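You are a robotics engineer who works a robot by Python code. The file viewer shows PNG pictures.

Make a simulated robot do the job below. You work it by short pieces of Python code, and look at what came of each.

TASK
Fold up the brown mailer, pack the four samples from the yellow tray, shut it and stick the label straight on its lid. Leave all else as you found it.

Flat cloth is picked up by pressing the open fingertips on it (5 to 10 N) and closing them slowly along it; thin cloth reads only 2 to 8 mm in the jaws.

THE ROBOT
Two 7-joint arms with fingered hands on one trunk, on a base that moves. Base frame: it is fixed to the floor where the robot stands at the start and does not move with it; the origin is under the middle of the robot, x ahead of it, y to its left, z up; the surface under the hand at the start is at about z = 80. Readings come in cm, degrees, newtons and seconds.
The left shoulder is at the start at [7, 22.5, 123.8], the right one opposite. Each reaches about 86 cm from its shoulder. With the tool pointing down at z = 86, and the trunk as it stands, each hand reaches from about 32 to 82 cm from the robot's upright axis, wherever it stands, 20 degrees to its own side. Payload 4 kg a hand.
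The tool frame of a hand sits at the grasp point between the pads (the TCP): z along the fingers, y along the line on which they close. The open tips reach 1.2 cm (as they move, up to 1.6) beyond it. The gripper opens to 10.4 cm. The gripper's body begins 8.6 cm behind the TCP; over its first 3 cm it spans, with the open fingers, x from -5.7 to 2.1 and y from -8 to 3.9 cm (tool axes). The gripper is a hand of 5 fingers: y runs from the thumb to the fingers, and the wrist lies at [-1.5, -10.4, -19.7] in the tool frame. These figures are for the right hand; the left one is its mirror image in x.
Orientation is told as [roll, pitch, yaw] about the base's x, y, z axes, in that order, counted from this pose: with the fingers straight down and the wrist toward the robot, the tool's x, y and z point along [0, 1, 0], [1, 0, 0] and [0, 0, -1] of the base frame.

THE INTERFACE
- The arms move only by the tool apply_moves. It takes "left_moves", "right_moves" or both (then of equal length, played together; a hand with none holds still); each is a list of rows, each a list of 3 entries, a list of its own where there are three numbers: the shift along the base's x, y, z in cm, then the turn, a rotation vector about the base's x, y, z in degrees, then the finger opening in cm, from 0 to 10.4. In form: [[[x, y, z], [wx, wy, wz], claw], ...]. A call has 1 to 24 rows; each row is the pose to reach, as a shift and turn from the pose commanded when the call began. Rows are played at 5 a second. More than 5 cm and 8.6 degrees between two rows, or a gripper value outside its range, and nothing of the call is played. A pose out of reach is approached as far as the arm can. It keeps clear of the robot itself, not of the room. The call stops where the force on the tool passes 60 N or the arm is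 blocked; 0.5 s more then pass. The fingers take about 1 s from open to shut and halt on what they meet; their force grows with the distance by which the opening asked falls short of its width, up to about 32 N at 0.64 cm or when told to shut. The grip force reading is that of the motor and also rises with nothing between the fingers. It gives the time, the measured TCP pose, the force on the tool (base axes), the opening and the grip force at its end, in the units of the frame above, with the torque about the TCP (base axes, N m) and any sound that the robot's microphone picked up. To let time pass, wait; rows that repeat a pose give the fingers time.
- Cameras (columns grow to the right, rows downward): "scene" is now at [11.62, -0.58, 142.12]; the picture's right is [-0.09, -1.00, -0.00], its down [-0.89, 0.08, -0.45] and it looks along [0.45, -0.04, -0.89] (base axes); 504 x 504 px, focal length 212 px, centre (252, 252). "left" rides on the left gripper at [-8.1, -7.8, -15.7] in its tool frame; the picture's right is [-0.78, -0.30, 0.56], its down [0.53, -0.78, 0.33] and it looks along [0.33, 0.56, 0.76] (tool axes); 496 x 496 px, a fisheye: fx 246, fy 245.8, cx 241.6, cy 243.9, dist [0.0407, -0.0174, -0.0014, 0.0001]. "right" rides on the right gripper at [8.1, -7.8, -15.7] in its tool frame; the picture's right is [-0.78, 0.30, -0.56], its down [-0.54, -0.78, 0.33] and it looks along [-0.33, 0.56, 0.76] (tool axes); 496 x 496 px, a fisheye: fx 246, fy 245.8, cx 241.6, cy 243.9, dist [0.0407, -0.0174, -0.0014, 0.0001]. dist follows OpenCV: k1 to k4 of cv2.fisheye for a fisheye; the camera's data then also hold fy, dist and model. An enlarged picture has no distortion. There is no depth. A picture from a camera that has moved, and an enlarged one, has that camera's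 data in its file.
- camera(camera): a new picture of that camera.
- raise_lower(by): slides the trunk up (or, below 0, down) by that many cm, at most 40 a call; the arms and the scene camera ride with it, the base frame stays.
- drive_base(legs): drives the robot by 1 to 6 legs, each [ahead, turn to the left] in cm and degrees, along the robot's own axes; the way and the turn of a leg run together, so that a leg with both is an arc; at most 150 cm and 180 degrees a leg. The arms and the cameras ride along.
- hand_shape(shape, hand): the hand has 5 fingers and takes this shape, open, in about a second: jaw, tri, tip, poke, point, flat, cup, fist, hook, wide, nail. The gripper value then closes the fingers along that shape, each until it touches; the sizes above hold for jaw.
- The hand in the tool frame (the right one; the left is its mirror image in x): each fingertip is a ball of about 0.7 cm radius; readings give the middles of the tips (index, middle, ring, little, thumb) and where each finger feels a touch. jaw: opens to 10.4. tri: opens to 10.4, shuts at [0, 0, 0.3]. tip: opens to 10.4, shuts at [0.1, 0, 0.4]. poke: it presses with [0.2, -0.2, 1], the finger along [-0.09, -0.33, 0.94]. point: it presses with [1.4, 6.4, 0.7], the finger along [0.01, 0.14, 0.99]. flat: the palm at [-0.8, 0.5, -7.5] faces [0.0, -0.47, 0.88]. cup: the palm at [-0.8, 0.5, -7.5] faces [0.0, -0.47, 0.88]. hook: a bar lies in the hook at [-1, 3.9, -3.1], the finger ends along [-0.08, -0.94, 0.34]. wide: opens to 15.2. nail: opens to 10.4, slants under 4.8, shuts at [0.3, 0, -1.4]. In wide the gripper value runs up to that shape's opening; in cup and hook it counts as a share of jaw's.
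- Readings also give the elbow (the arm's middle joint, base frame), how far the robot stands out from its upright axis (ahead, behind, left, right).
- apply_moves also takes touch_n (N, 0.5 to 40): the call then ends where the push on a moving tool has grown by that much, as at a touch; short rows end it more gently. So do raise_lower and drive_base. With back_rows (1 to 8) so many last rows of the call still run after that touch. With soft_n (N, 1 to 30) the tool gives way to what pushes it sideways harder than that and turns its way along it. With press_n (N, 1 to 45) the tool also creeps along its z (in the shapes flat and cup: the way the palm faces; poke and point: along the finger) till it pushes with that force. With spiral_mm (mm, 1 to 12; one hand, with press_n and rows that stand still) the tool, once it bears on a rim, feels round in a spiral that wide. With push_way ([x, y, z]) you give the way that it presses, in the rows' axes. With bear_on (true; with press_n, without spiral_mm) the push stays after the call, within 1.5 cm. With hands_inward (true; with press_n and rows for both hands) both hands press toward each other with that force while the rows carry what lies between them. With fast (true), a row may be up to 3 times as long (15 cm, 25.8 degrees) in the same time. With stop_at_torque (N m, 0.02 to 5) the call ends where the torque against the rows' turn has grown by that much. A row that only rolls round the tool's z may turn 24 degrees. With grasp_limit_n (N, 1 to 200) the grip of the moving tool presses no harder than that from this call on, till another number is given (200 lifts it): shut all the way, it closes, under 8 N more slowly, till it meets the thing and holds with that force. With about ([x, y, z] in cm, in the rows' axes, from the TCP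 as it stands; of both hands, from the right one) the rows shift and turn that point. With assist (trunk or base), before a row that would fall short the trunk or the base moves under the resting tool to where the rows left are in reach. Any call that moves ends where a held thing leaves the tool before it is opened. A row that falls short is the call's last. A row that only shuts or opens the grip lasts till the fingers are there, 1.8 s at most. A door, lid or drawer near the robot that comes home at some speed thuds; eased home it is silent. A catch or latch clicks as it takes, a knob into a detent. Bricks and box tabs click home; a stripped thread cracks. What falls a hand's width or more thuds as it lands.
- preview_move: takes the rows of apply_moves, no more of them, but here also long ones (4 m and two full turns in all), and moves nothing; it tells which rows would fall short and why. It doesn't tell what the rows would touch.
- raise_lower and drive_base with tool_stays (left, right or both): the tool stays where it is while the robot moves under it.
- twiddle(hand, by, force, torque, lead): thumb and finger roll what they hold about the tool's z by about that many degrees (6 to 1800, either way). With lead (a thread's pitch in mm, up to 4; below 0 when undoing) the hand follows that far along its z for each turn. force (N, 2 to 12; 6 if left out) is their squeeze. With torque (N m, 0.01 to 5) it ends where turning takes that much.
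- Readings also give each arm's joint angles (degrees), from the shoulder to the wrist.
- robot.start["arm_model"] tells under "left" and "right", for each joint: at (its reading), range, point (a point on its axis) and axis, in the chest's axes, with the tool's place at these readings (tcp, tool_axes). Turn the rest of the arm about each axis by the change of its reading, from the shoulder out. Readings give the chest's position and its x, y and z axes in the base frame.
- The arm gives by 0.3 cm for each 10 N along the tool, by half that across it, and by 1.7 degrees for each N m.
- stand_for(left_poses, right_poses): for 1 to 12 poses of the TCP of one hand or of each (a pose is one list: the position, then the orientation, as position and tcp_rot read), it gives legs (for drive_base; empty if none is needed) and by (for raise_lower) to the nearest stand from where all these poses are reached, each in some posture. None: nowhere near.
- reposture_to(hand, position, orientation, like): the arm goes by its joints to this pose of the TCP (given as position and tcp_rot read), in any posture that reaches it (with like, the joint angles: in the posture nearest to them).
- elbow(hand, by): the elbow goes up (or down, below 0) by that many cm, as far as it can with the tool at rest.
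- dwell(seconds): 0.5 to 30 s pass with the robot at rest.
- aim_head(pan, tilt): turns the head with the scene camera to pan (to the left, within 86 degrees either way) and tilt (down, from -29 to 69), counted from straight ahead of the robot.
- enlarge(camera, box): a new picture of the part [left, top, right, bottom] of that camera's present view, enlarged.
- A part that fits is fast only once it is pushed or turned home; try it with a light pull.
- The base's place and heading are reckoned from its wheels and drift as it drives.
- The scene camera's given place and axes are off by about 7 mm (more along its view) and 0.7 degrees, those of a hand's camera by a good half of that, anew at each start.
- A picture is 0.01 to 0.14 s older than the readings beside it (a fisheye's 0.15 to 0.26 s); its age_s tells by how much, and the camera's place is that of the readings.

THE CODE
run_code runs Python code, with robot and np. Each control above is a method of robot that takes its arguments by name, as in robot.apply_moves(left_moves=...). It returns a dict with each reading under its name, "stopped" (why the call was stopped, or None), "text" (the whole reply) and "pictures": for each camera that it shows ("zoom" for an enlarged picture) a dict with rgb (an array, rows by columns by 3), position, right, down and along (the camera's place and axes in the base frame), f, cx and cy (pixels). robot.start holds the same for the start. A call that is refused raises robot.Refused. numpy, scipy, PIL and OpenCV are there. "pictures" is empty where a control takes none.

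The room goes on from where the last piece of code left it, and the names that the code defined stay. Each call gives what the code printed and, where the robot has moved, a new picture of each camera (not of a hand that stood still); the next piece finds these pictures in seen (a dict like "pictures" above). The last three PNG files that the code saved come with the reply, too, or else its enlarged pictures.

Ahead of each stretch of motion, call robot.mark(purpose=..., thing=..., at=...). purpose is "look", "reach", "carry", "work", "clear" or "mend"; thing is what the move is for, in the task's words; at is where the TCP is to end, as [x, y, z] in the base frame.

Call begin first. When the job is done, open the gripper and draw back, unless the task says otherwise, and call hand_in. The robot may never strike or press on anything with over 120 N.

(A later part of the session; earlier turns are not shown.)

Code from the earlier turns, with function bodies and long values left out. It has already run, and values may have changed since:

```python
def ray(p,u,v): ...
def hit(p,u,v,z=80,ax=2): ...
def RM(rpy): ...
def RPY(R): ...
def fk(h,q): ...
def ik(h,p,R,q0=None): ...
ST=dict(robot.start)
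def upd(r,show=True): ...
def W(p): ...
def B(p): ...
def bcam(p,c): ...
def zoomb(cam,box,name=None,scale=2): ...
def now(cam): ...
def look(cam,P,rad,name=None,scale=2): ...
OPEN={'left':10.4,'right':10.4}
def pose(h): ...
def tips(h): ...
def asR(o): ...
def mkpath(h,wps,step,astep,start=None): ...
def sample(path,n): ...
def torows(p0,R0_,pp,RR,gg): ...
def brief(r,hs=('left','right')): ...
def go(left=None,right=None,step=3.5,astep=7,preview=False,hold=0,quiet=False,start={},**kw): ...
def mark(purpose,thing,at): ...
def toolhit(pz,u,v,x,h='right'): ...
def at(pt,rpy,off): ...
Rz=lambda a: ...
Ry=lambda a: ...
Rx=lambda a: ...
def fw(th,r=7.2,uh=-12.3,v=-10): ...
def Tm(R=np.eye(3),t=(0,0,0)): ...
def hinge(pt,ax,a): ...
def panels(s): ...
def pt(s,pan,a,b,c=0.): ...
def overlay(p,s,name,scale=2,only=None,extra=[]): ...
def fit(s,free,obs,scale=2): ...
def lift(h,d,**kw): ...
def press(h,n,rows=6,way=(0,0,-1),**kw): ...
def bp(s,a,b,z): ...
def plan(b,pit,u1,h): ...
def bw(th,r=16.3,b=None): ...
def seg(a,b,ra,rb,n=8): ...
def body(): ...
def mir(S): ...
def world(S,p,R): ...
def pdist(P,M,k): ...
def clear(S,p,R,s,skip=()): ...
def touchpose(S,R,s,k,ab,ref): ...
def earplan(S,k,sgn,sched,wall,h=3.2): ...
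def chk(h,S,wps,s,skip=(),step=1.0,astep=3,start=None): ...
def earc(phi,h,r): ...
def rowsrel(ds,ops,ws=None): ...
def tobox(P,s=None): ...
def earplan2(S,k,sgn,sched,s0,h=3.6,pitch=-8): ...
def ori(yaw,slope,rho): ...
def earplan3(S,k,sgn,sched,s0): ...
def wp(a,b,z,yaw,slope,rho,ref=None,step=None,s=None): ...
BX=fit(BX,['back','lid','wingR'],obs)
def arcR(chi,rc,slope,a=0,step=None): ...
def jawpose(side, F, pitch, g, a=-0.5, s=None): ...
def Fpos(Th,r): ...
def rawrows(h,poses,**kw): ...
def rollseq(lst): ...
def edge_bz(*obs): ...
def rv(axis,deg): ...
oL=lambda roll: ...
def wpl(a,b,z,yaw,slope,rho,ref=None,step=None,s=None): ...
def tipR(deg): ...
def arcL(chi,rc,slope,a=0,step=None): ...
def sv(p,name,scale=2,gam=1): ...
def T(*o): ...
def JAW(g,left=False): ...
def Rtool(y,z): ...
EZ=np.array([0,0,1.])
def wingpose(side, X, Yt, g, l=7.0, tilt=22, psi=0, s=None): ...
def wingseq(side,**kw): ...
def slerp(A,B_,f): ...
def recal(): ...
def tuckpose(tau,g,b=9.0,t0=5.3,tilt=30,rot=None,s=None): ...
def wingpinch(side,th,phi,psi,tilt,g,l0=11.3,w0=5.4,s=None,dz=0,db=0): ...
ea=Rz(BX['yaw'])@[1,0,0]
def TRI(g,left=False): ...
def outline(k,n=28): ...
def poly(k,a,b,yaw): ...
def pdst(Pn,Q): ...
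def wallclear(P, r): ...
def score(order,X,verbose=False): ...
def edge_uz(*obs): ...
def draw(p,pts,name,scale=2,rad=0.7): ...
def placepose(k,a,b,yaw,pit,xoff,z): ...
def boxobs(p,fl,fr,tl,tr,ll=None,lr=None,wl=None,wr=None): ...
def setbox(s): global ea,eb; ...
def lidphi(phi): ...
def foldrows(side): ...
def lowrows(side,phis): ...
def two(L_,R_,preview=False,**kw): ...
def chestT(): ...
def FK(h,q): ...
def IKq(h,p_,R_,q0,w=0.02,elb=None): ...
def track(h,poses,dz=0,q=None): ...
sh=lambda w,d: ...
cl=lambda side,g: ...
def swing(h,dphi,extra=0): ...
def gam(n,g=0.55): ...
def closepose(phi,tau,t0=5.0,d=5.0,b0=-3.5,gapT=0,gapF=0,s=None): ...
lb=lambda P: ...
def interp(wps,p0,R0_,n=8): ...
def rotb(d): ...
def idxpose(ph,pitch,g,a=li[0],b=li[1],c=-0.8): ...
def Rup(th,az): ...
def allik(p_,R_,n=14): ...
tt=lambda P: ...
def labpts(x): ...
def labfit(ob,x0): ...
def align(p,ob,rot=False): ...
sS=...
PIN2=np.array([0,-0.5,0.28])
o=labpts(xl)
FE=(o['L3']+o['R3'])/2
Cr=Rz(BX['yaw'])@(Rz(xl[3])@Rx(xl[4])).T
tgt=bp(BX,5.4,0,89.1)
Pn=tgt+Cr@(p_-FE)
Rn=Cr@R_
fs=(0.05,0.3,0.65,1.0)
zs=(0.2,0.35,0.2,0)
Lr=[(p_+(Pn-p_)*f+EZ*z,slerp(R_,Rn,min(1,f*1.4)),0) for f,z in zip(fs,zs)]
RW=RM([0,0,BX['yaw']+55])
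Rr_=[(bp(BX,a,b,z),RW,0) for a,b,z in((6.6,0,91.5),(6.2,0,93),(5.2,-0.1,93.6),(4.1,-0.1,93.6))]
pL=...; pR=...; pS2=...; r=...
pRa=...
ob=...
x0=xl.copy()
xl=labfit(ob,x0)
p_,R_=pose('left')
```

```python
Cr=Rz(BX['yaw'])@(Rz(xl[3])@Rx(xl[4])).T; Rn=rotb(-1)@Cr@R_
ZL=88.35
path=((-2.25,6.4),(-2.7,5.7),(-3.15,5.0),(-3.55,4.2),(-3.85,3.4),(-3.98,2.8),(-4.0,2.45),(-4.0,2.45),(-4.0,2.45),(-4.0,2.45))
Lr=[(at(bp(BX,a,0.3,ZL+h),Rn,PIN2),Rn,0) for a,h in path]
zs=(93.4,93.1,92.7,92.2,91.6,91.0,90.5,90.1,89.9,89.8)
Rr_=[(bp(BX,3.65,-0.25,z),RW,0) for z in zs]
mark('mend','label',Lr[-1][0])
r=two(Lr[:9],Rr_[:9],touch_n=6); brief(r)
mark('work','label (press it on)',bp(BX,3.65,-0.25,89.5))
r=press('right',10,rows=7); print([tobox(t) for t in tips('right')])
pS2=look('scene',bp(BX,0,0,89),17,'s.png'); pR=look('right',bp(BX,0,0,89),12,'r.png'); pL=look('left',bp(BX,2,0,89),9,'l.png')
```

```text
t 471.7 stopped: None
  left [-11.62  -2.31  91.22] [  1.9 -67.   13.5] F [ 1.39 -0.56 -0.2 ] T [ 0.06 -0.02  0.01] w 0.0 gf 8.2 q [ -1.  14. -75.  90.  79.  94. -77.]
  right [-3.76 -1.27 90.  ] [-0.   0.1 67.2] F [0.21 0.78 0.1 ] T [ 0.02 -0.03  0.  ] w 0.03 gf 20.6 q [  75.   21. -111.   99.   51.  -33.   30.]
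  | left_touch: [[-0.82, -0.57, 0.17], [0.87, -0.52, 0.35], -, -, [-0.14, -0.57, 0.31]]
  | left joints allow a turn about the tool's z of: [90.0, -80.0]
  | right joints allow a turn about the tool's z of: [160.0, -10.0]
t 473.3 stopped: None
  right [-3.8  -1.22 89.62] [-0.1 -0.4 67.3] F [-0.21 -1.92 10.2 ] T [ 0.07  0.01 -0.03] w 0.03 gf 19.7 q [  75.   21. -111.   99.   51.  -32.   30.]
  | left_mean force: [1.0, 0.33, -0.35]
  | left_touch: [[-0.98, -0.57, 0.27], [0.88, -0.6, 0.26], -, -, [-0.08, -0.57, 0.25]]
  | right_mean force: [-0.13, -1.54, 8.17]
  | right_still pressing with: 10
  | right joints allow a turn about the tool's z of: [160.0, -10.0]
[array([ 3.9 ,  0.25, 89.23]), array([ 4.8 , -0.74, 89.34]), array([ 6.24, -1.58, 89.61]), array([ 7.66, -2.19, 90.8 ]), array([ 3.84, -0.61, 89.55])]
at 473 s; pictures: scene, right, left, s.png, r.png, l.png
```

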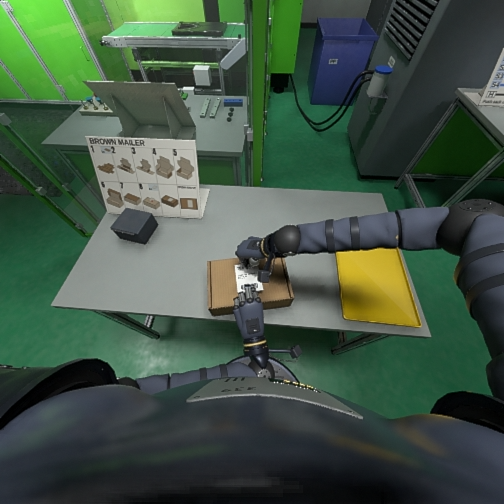

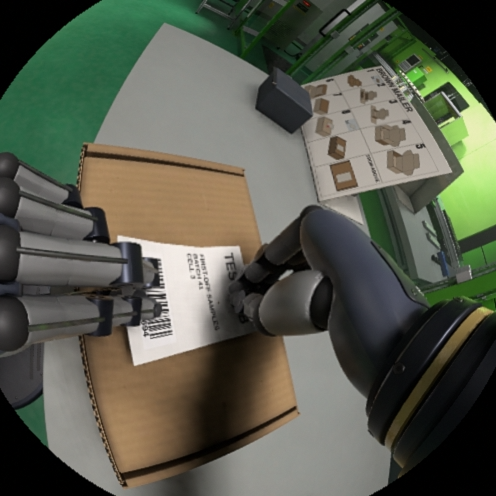

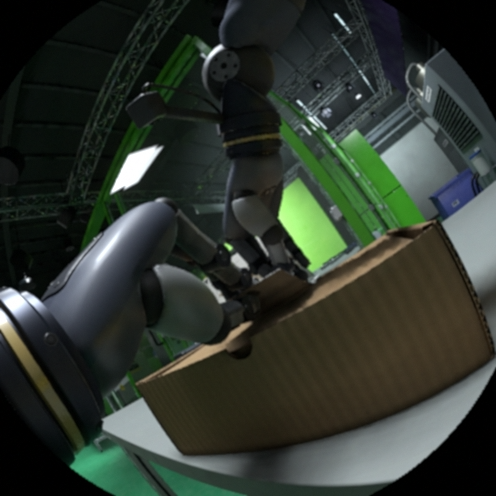

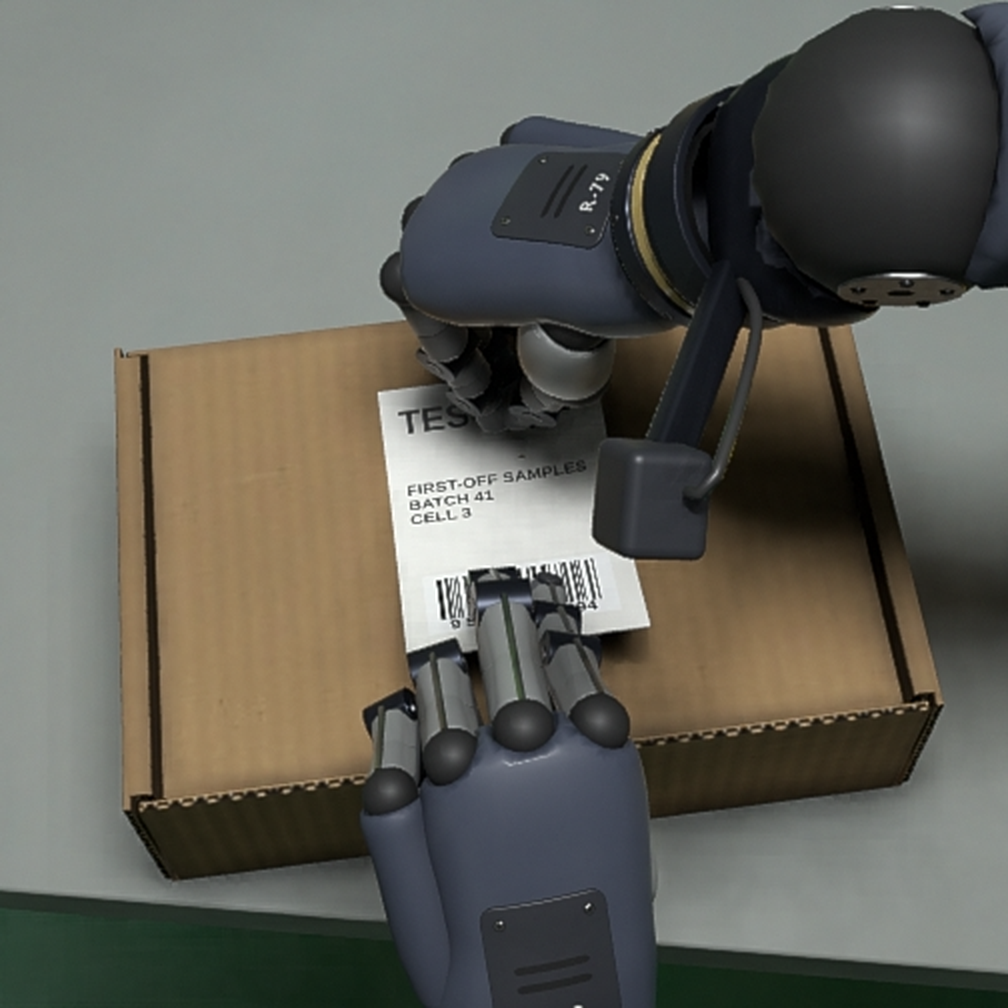

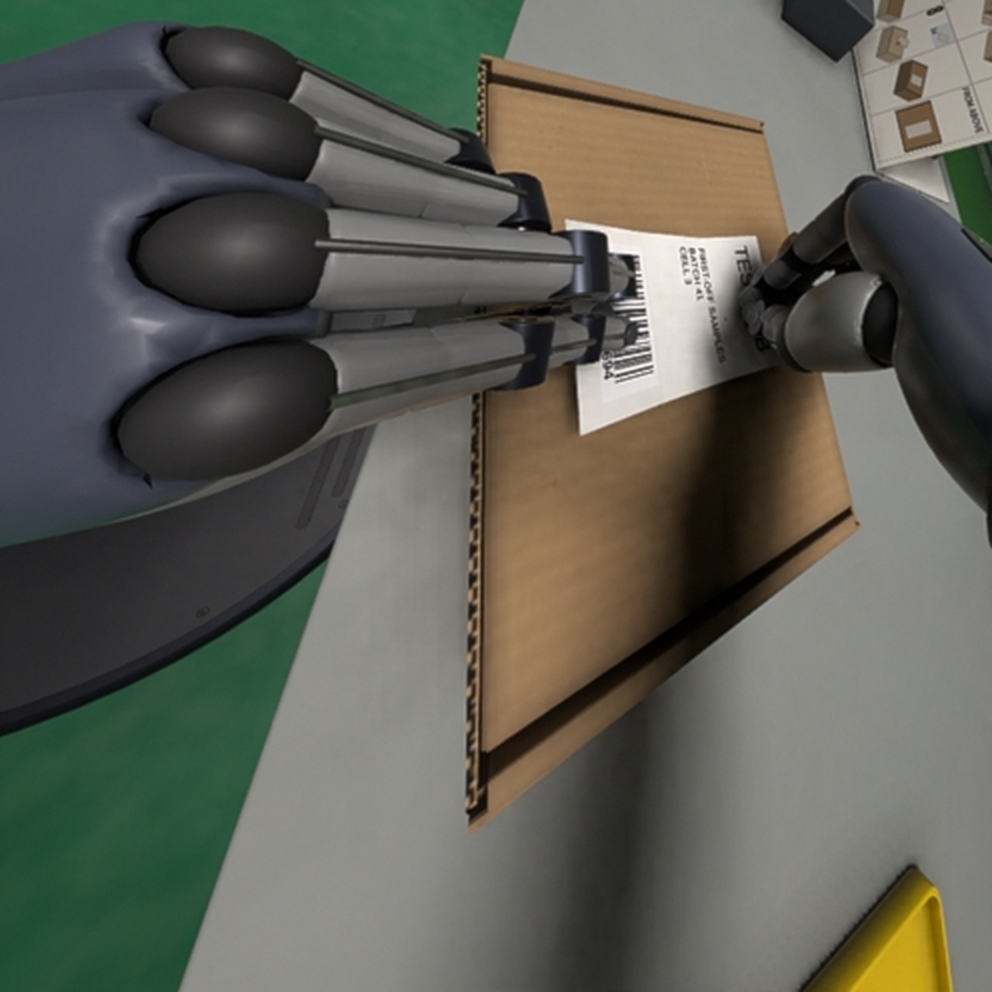

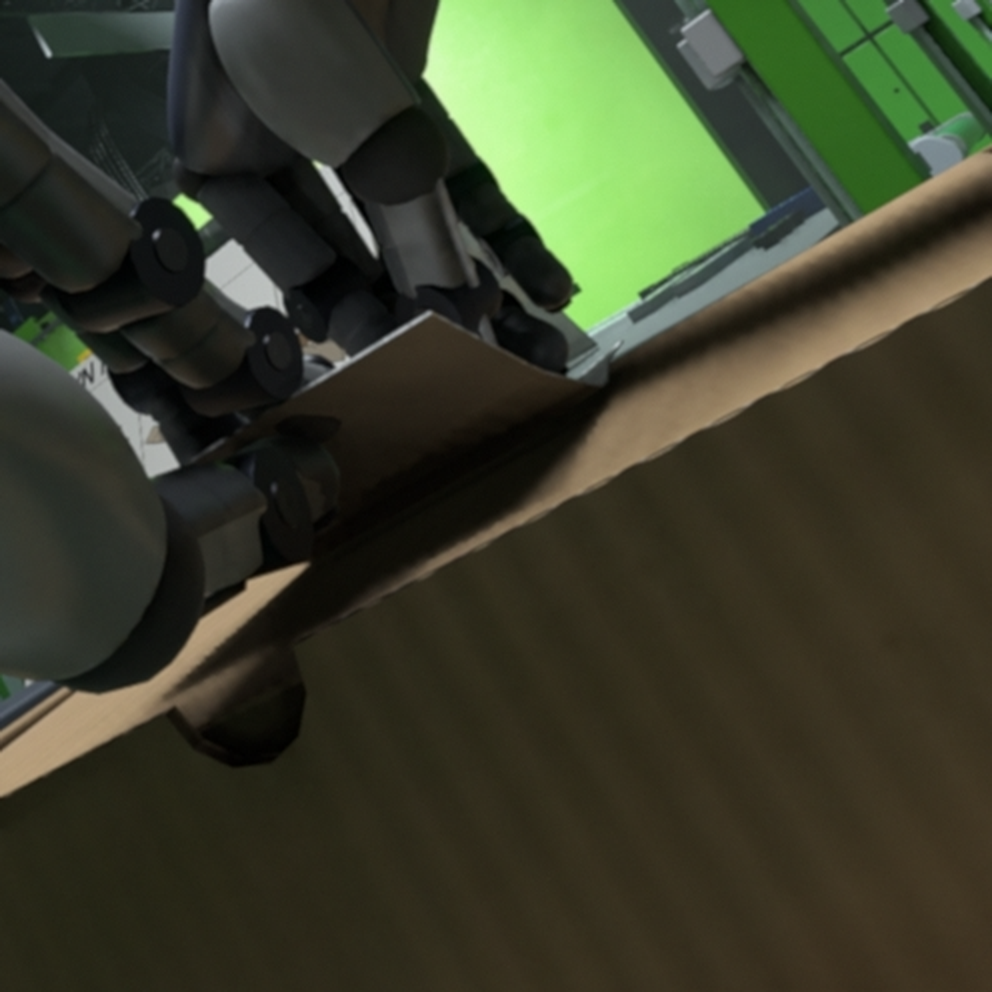

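```python
p_,R_=pose('left')
mark('clear','label',p_-ea*6+EZ*1.5)
r=robot.apply_moves(left_moves=[[[0,0,0],[0,0,0],1.4]],grasp_limit_n=200); upd(r,False); OPEN['left']=1.4; brief(r); print(ST['left_fingertips'],tobox(tips('left')[4]))
pS2=look('scene',bp(BX,0,0,89),17,'s.png'); pL=look('left',bp(BX,-2,0,89.5),6,'l.png')
```

```text
t 475.3 stopped: None
  left [-11.69  -2.29  91.29] [  1.9 -67.1  13.6] F [-0.05 -1.77 -0.1 ] T [-0.01 -0.   -0.02] w 1.85 gf 0.2 q [ -1.  14. -75.  90.  79.  94. -77.]
  right [-3.8  -1.22 89.63] [-0.1 -0.4 67.3] F [-0.52 -1.17  9.2 ] T [ 0.11 -0.   -0.01] w 0.03 gf 20.4 q [  75.   21. -111.   99.   51.  -32.   30.]
  | left_mean force: [0.45, -0.47, 0.02]
  | left_touch: [-, -, -, -, [-0.05, -1.22, 0.3]]
  | right_mean force: [-0.17, -1.4, 10.01]
  | right_still pressing with: 10
  | left joints allow a turn about the tool's z of: [90.0, -80.0]
[[-0.86, 1.39, 0.38], [0.92, 1.4, 0.4], [2.57, -0.71, -5.64], [3.6, -0.75, -6.2], [-0.01, -2.05, 0.28]] [-4.7   0.25 89.29]
at 476 s; pictures: scene, left, s.png, l.png
```

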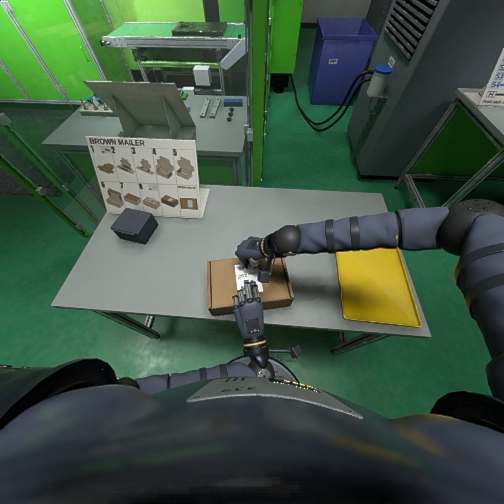

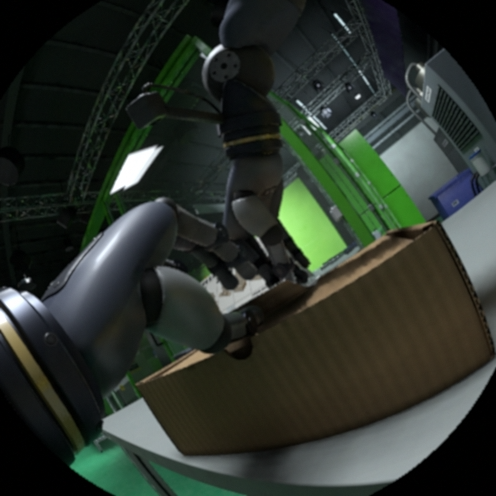

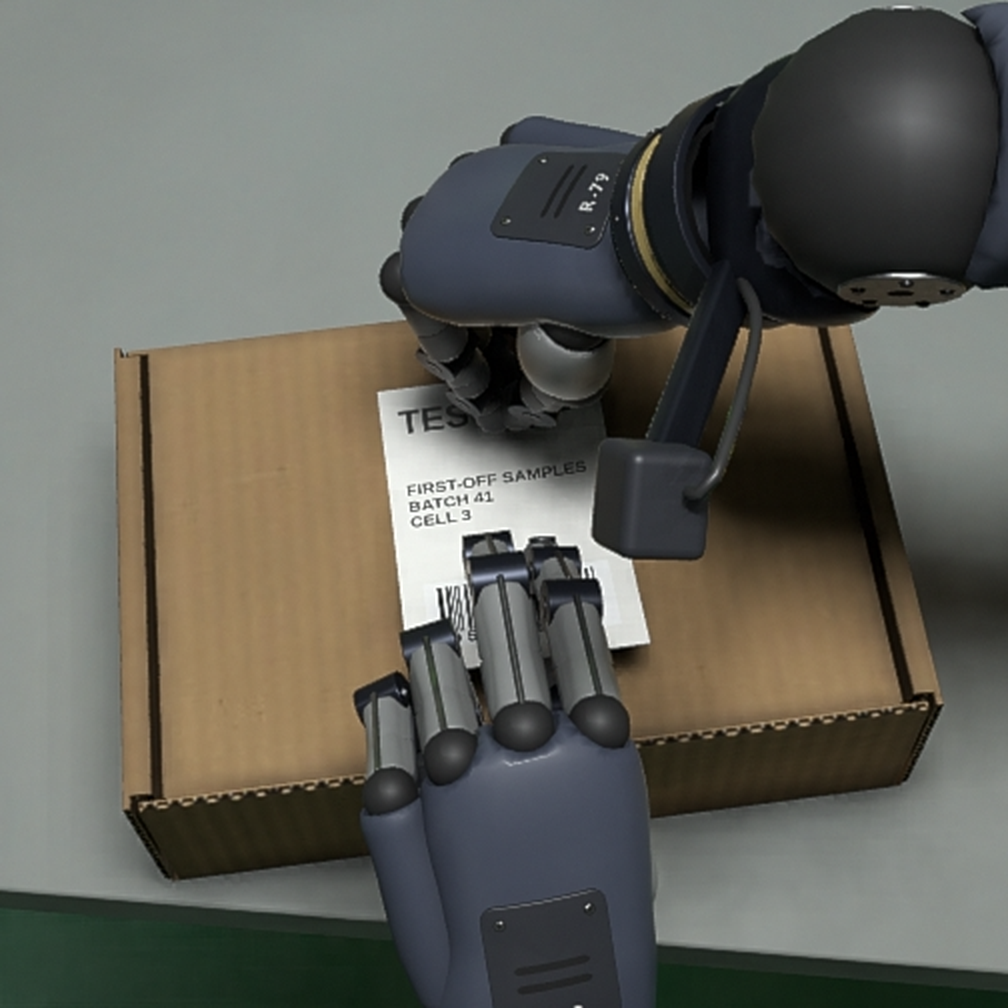

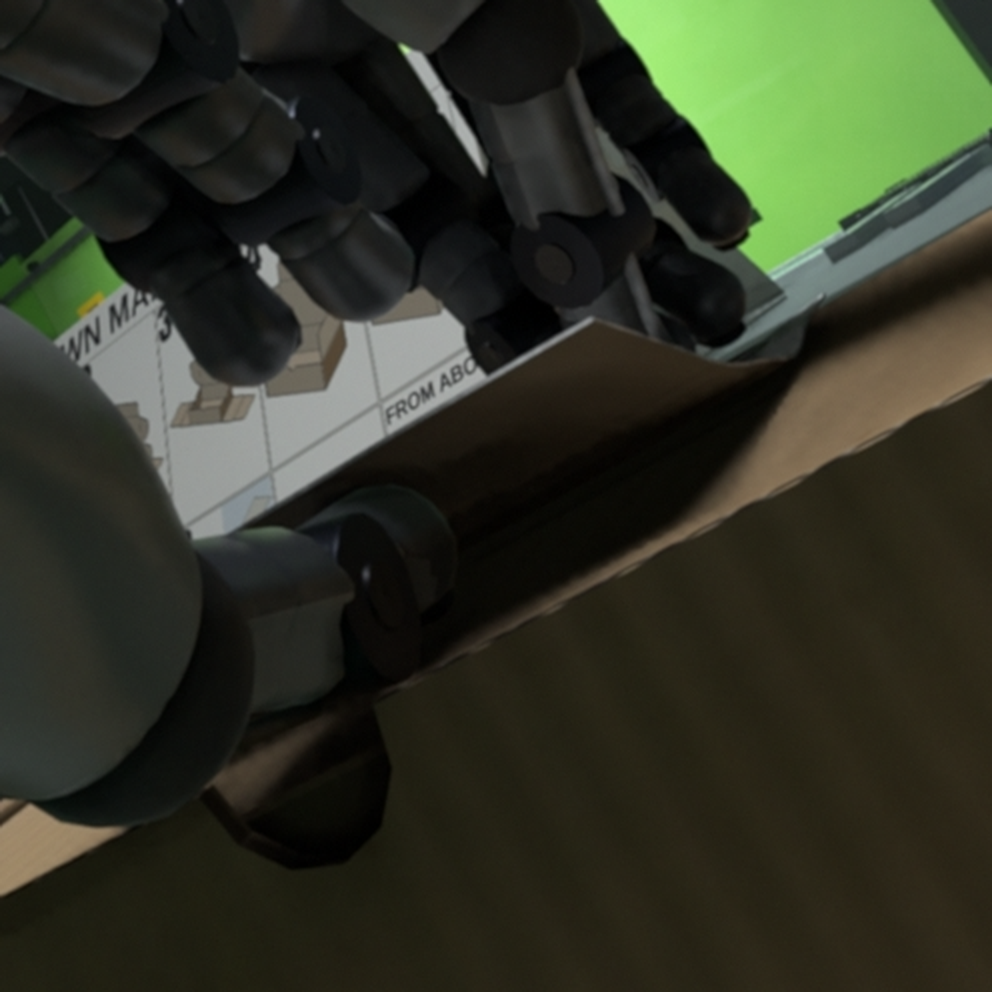

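```python
p_,R_=pose('left')
rows=[(p_-ea*a+EZ*z,R_,1.4) for a,z in((0.4,0.2),(0.9,0.35),(1.5,0.45),(2.1,0.5),(2.7,0.55))]
r=rawrows('left',rows,touch_n=3); brief(r); print(tobox(tips('left')[4]))
pS2=look('scene',bp(BX,0,0,89),17,'s.png'); pL=look('left',bp(BX,-2,0,89.5),7,'l.png')
```

```text
t 476.6 stopped: stopped in row 3 (left hand): the force on the tool changed by as much as was asked; the commanded pose now lies on the row's line, as far along as the tool got
  left [-11.85  -2.28  91.57] [  2.  -67.2  13.5] F [-0.65 -0.28  0.5 ] T [ 0.01 -0.01  0.01] w 2.0 gf 0.1 q [ -0.  14. -76.  90.  80.  94. -78.]
  right [-3.93 -1.26 89.69] [-0.1 -0.4 67.3] F [-1.02 -1.2  10.6 ] T [0.09 0.04 0.02] w 0.03 gf 19.8 q [  75.   21. -111.   99.   51.  -32.   30.]
  | left_touch: [-, -, -, -, [0.14, -1.31, 0.29]]
  | right_still pressing with: 10
  | left joints allow a turn about the tool's z of: [90.0, -80.0]
  | stopped in row 3 (left hand): the force on the tool changed by as much as was asked; the commanded pose now lies on the row's line, as far along as the tool got
[-4.92  0.41 89.58]
at 477 s; pictures: scene, s.png, l.png
```

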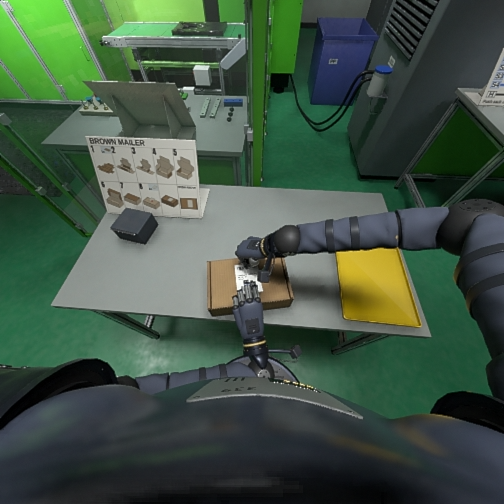

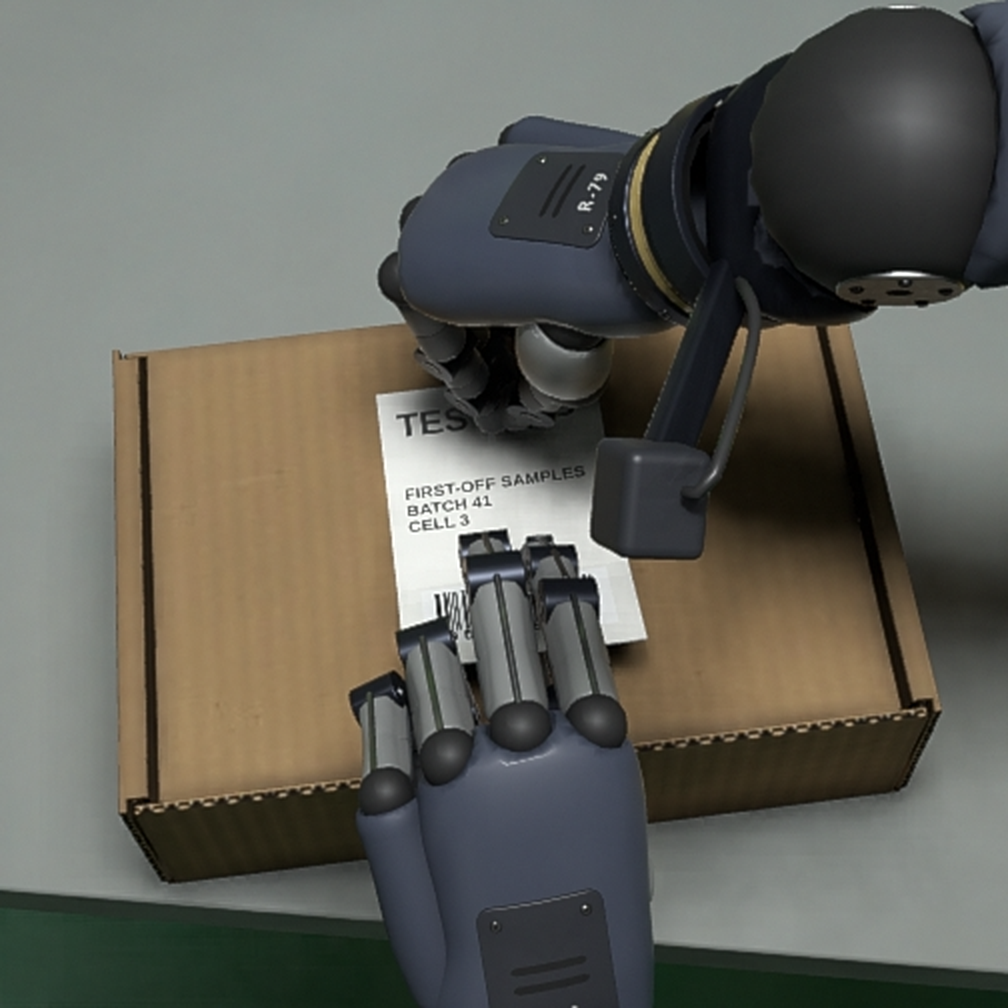

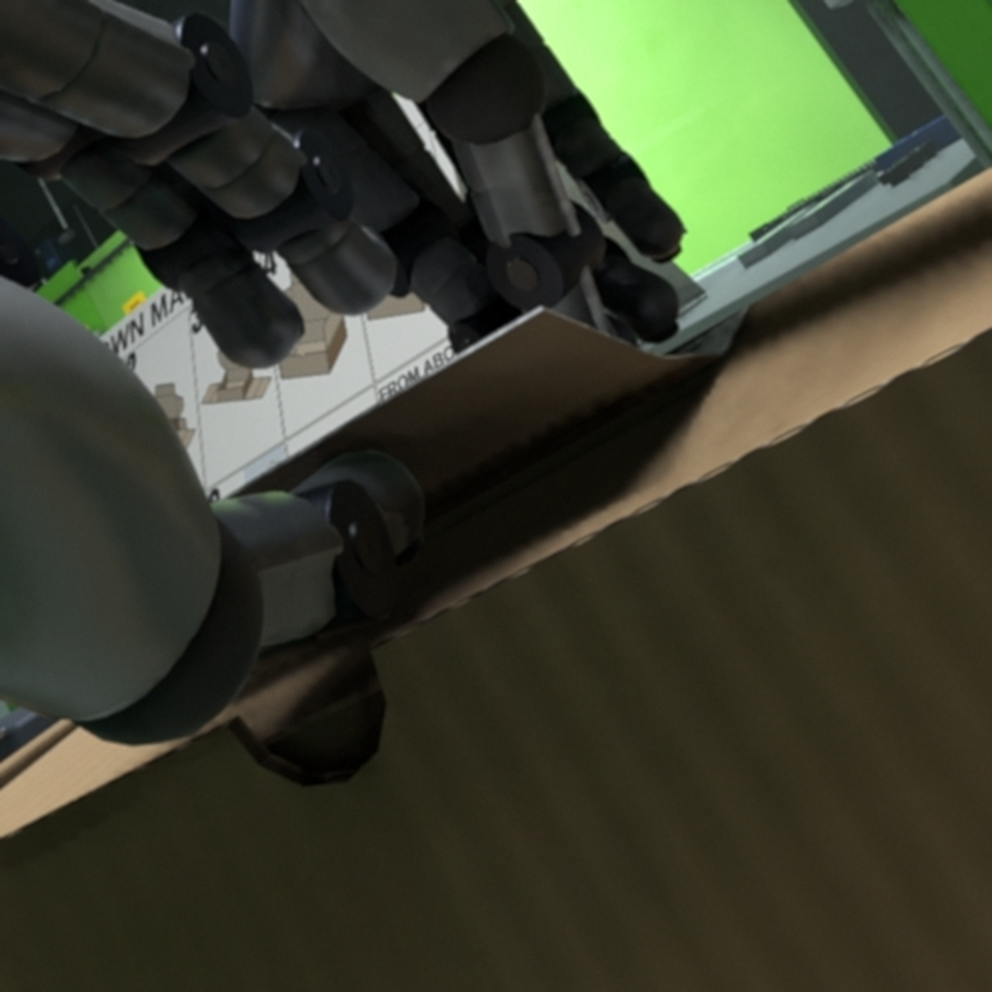

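```python
print(ST['left_fingertips']); p_,R_=pose('left')
pL3=look('left',tips('left')[4]-ea*2,3.2,'l.png')
def onx(p,u,v,x):
    d=ray(p,u/2,v/2); o=np.asarray(p['position']); ot=R_.T@(o-p_); dt=R_.T@d; t=(x-ot[0])/dt[0]; P=o+d*t; return (ot+dt*t).round(2),tobox(P)
for nm,u,v,x in(('IP disc',355,545,-0.85),('IP bottom',388,617,-0.85),('tip',372,505,0)): print(nm,onx(pL,u,v,x))
print('cam',tobox(pL['position']))
overlay(pL3,BX,'l_o.png',only=['front','lid'])
pR=look('right',tips('left')[4],5,'r.png')
```

```text
[[-0.86, 1.39, 0.38], [0.92, 1.4, 0.4], [2.57, -0.71, -5.64], [3.6, -0.75, -6.2], [0.1, -2.07, 0.22]]
IP disc (array([-0.85, -3.4 , -2.32]), array([-7.72, -0.71, 89.32]))
IP bottom (array([-0.85, -4.25, -2.11]), array([-7.85, -0.7 , 88.46]))
tip (array([ 0.  , -2.26,  0.05]), array([-5.14,  0.3 , 89.47]))
cam [-21.11  -8.82  90.41]
at 477 s; pictures: l.png, l_o.png, r.png
```

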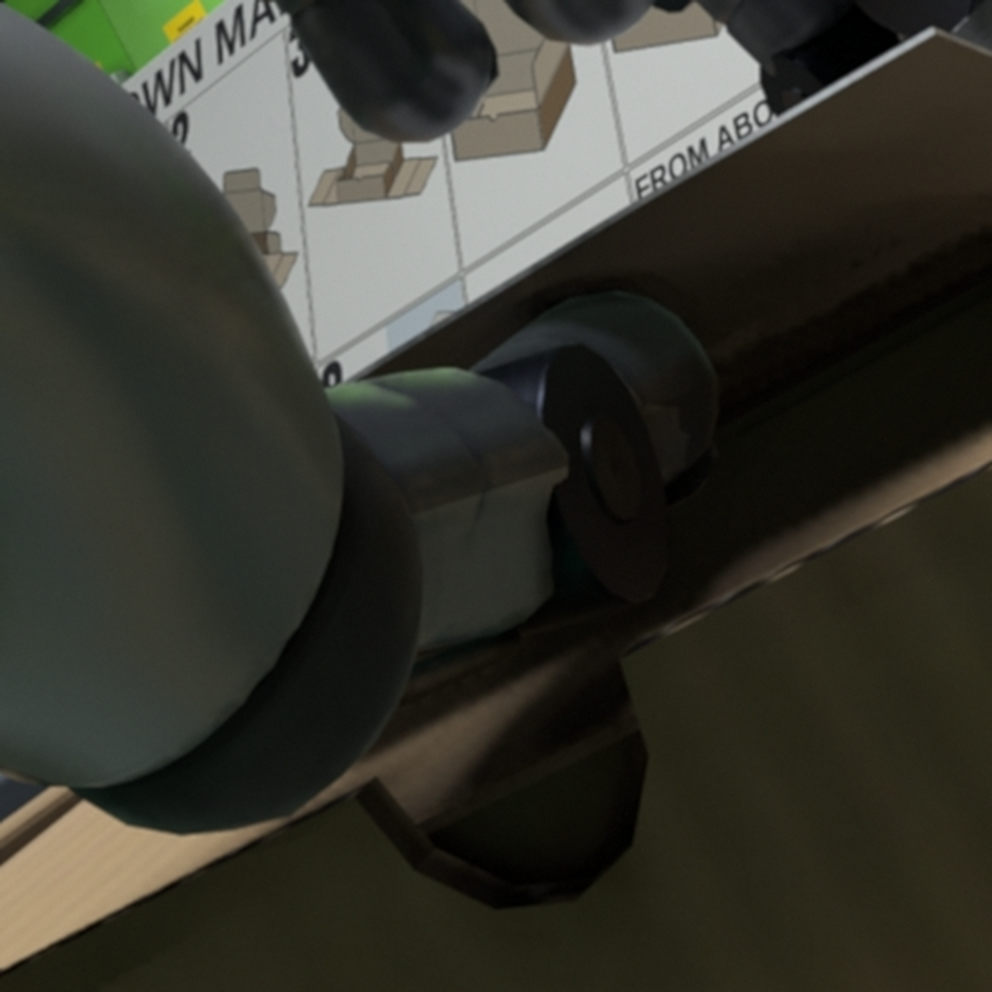

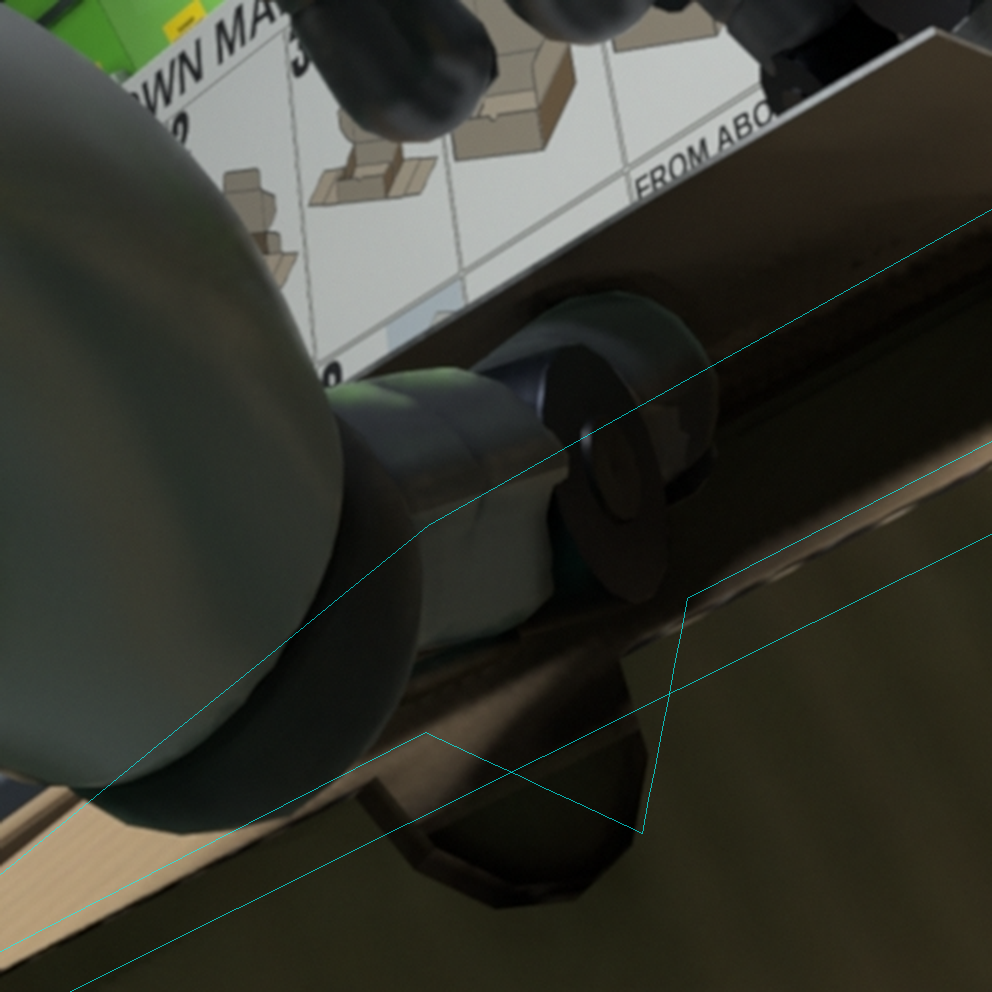

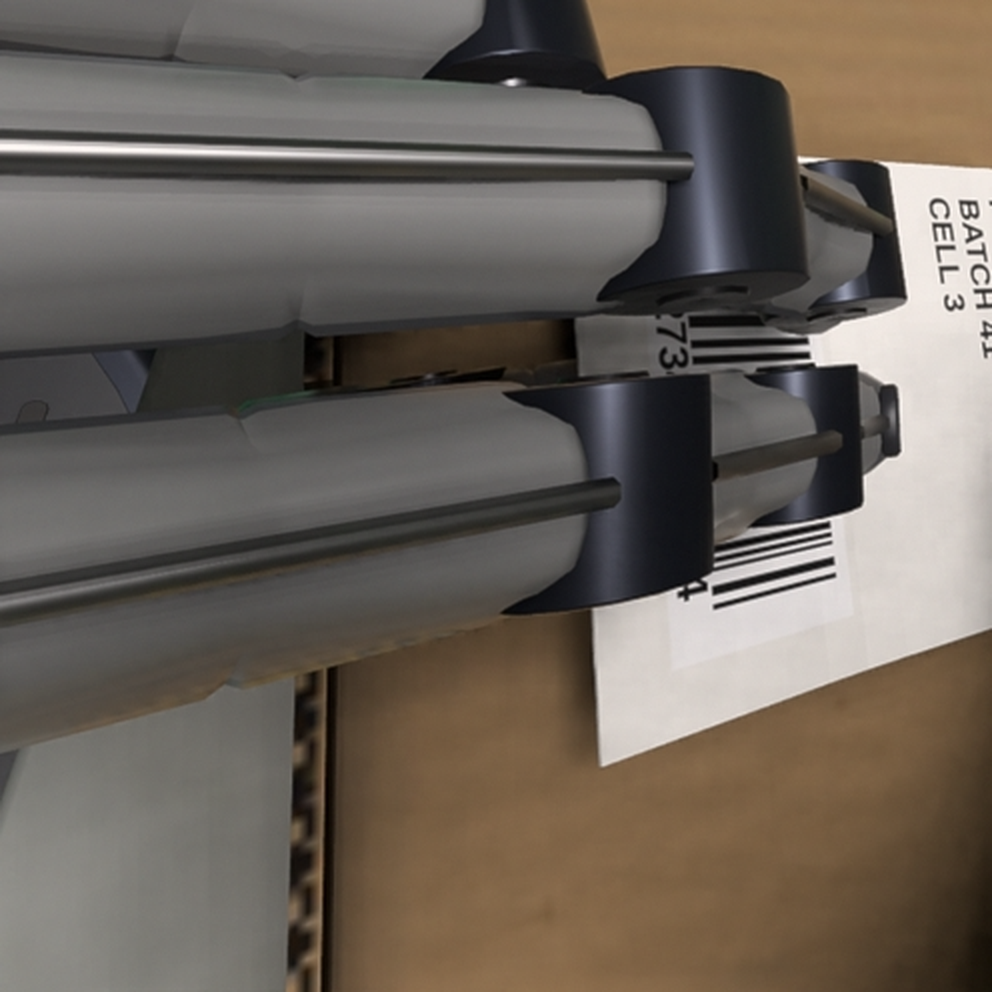

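```python
sS=fit(BX,['x','y','yaw'],[(pS2,'sideL',8.2,21.25,116,351),(pS2,'sideL',-8.2,21.25,120,802),(pS2,'floor',-8.2,12.85,164,881),(pS2,'floor',-8.2,-12.85,902,787),(pS2,'sideR',-8.2,-21.25,938,699)])
setbox(sS)
print('far-left',tobox(hit(pS2,376/2,395/2,88.5)),'thumb',tobox(tips('left')[4]))
p_,R_=pose('left'); th0=tips('left')[4]; tho=R_.T@(th0-p_)
def thpose(a,z,dp,g=1.4):
    Rr_=rotb(-dp)@R_; return (bp(BX,a,tobox(th0)[1],z)-Rr_@tho,Rr_,g)
for dp in (0,8,15):
  for ar in (0.6,0,-0.5):
    x=thpose(-4.2,89.5,dp); A_,ra=world(TRI(2,True),x[0],x[1]); B_,rb=world(JAW(0),bp(BX,ar,-0.3,89.5),RW)
    D_=np.linalg.norm(A_[:,None]-B_[None],axis=2)-ra[:,None]-rb[None]; i,j=np.unravel_index(D_.argmin(),D_.shape)
    print(dp,ar,round(D_.min(),1),tobox(A_[i]),tobox(B_[j]))
```

```text
{'x': -7.68, 'y': -1.6, 'yaw': 11.82} res cm [0.02 0.16 0.17 0.21 0.18]
far-left [ 5.22  3.87 88.5 ] thumb [-4.82  0.28 89.58]
0 0.6 0.4 [-2.32 -0.53 92.79] [-0.88 -1.92 92.51]
0 0 -0.0 [-2.32 -0.53 92.79] [-1.48 -1.92 92.51]
0 -0.5 -0.2 [-2.32 -0.53 92.79] [-1.98 -1.92 92.51]
8 0.6 0.0 [-1.88 -0.53 92.49] [-0.88 -1.92 92.51]
8 0 -0.2 [-1.88 -0.53 92.49] [-1.48 -1.92 92.51]
8 -0.5 -0.3 [-1.88 -0.53 92.49] [-1.98 -1.92 92.51]
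15 0.6 -0.1 [-1.53 -0.53 92.19] [-0.88 -1.92 92.51]
15 0 -0.3 [-1.53 -0.53 92.19] [-1.22 -1.68 91.69]
15 -0.5 -0.4 [-3.34 -0.81 96.21] [-2.88 -2.58 96.29]
at 477 s; pictures: none, as the robot has not moved
```

```python
RW2=rotb(-10)@RW
print((RW2@[0,0,-1])@ea)
PR=bp(BX,-0.35,-1.0,89.5)
x=thpose(-4.38,89.5,6); A_,ra=world(TRI(2,True),x[0],x[1])
for z in (0,0.8,1.6):
    B_,rb=world(JAW(0),PR+EZ*z+ea*z*0.6,RW2); print((np.linalg.norm(A_[:,None]-B_[None],axis=2)-ra[:,None]-rb[None]).min().round(2))
print([tobox(PR+RW2@np.array(t)) for t in ST['right_fingertips']])
pr,Rr0=pose('right'); r0=tobox(pr)
Rr_=[(bp(BX,a,b,z),slerp(Rr0,RW2,f),0) for a,b,z,f in((r0[0],r0[1],90.6,0.1),(3.0,-0.5,91.4,0.4),(1.7,-0.8,91.6,0.75),(0.5,-1.0,91.2,1),(-0.15,-1.0,90.6,1),(-0.35,-1.0,90.1,1))]
t0=tobox(th0)
Lr=[thpose(t0[0]+(-4.38-t0[0])*f,t0[2]+(89.5-t0[2])*f,6*f) for f in (0.15,0.4,0.65,0.85,1,1)]
r=two(Lr,Rr_,preview=True)
```

```text
0.1736481776669304
0.61
0.76
1.07
[array([-0.3 , -0.45, 89.1 ]), array([ 0.61, -1.44, 89.05]), array([ 2.06, -2.3 , 89.05]), array([ 3.67, -2.91, 89.98]), array([-0.26, -1.37, 89.34])]
every row is in reach
left fingertips at the last pose, as now bent (base frame): [[32.5, -5.4, 92.4], [32.5, -3.6, 92.4], [26.2, -2.1, 93.5], [25.6, -1.0, 93.8], [30.6, -4.4, 89.5]]
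right fingertips at the last pose, as now bent (base frame): [[34.6, -5.4, 89.2], [35.5, -6.4, 89.2], [36.8, -7.4, 89.2], [38.4, -8.1, 90.1], [34.6, -6.3, 89.5]]
at 477 s; pictures: scene
```

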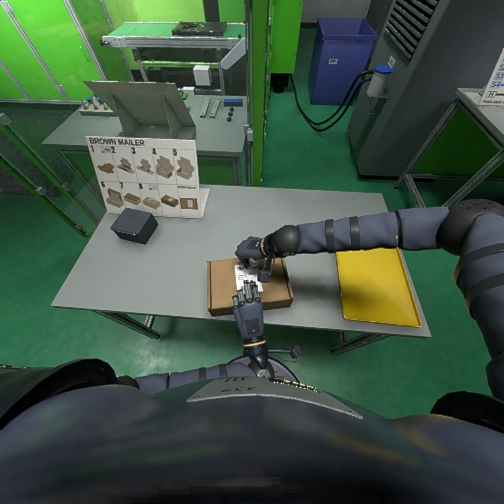

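```python
RW2=rotb(-6)@RW
Rr_=[(bp(BX,a,b,z),slerp(Rr0,RW2,f),0) for a,b,z,f in((r0[0],r0[1],90.9,0.1),(3.0,-0.5,91.7,0.4),(1.7,-0.9,91.9,0.75),(0.6,-1.1,91.5,1),(0.0,-1.1,90.9,1),(-0.2,-1.1,90.4,1))]
mark('work','label (press it on)',bp(BX,-0.2,-1.1,89.5))
r=two(Lr,Rr_,touch_n=7); brief(r)
pL=look('left',bp(BX,-2,0,89.5),7,'l0.png')
if not r['stopped']:
    r=press('right',14,rows=7); print([tobox(t) for t in tips('right')])
pS2=look('scene',bp(BX,0,0,89),17,'s.png'); pL=look('left',bp(BX,-2,0,89.5),7,'l.png')
```

```text
t 479.5 stopped: None
  left [-11.08  -2.09  91.38] [  2.1 -60.7  13.1] F [-1.21 -0.12  0.7 ] T [ 0.04  0.   -0.02] w 1.86 gf 0.2 q [ -1.  15. -74.  96.  86.  90. -82.]
  right [-7.54 -2.7  89.86] [ 4.9  4.2 67. ] F [ 0.26  0.17 -0.5 ] T [ 0.01 -0.01  0.03] w 0.03 gf 19.5 q [  76.   23. -112.  104.   57.  -35.   30.]
  | left_touch: [-, -, -, -, [-0.1, -1.39, 0.56]]
  | left joints allow a turn about the tool's z of: [110.0, -70.0]
  | right joints allow a turn about the tool's z of: [150.0, -10.0]
t 481.3 stopped: None
  right [-7.65 -2.61 89.66] [ 4.9  3.6 67. ] F [-0.71 -1.22 14.2 ] T [0.1  0.04 0.01] w 0.03 gf 19.9 q [  75.   23. -112.  103.   57.  -34.   30.]
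  | left_mean force: [-0.07, 0.21, -0.11]
  | right_mean force: [-1.18, -1.65, 12.23]
  | right_still pressing with: 14
  | right joints allow a turn about the tool's z of: [160.0, -10.0]
[array([-0.19, -0.57, 89.28]), array([ 0.81, -1.43, 89.27]), array([ 2.26, -2.29, 89.38]), array([ 3.8 , -2.9 , 90.42]), array([-0.1 , -1.35, 89.47])]
at 481 s; pictures: scene, right, left, l0.png, s.png, l.png
```

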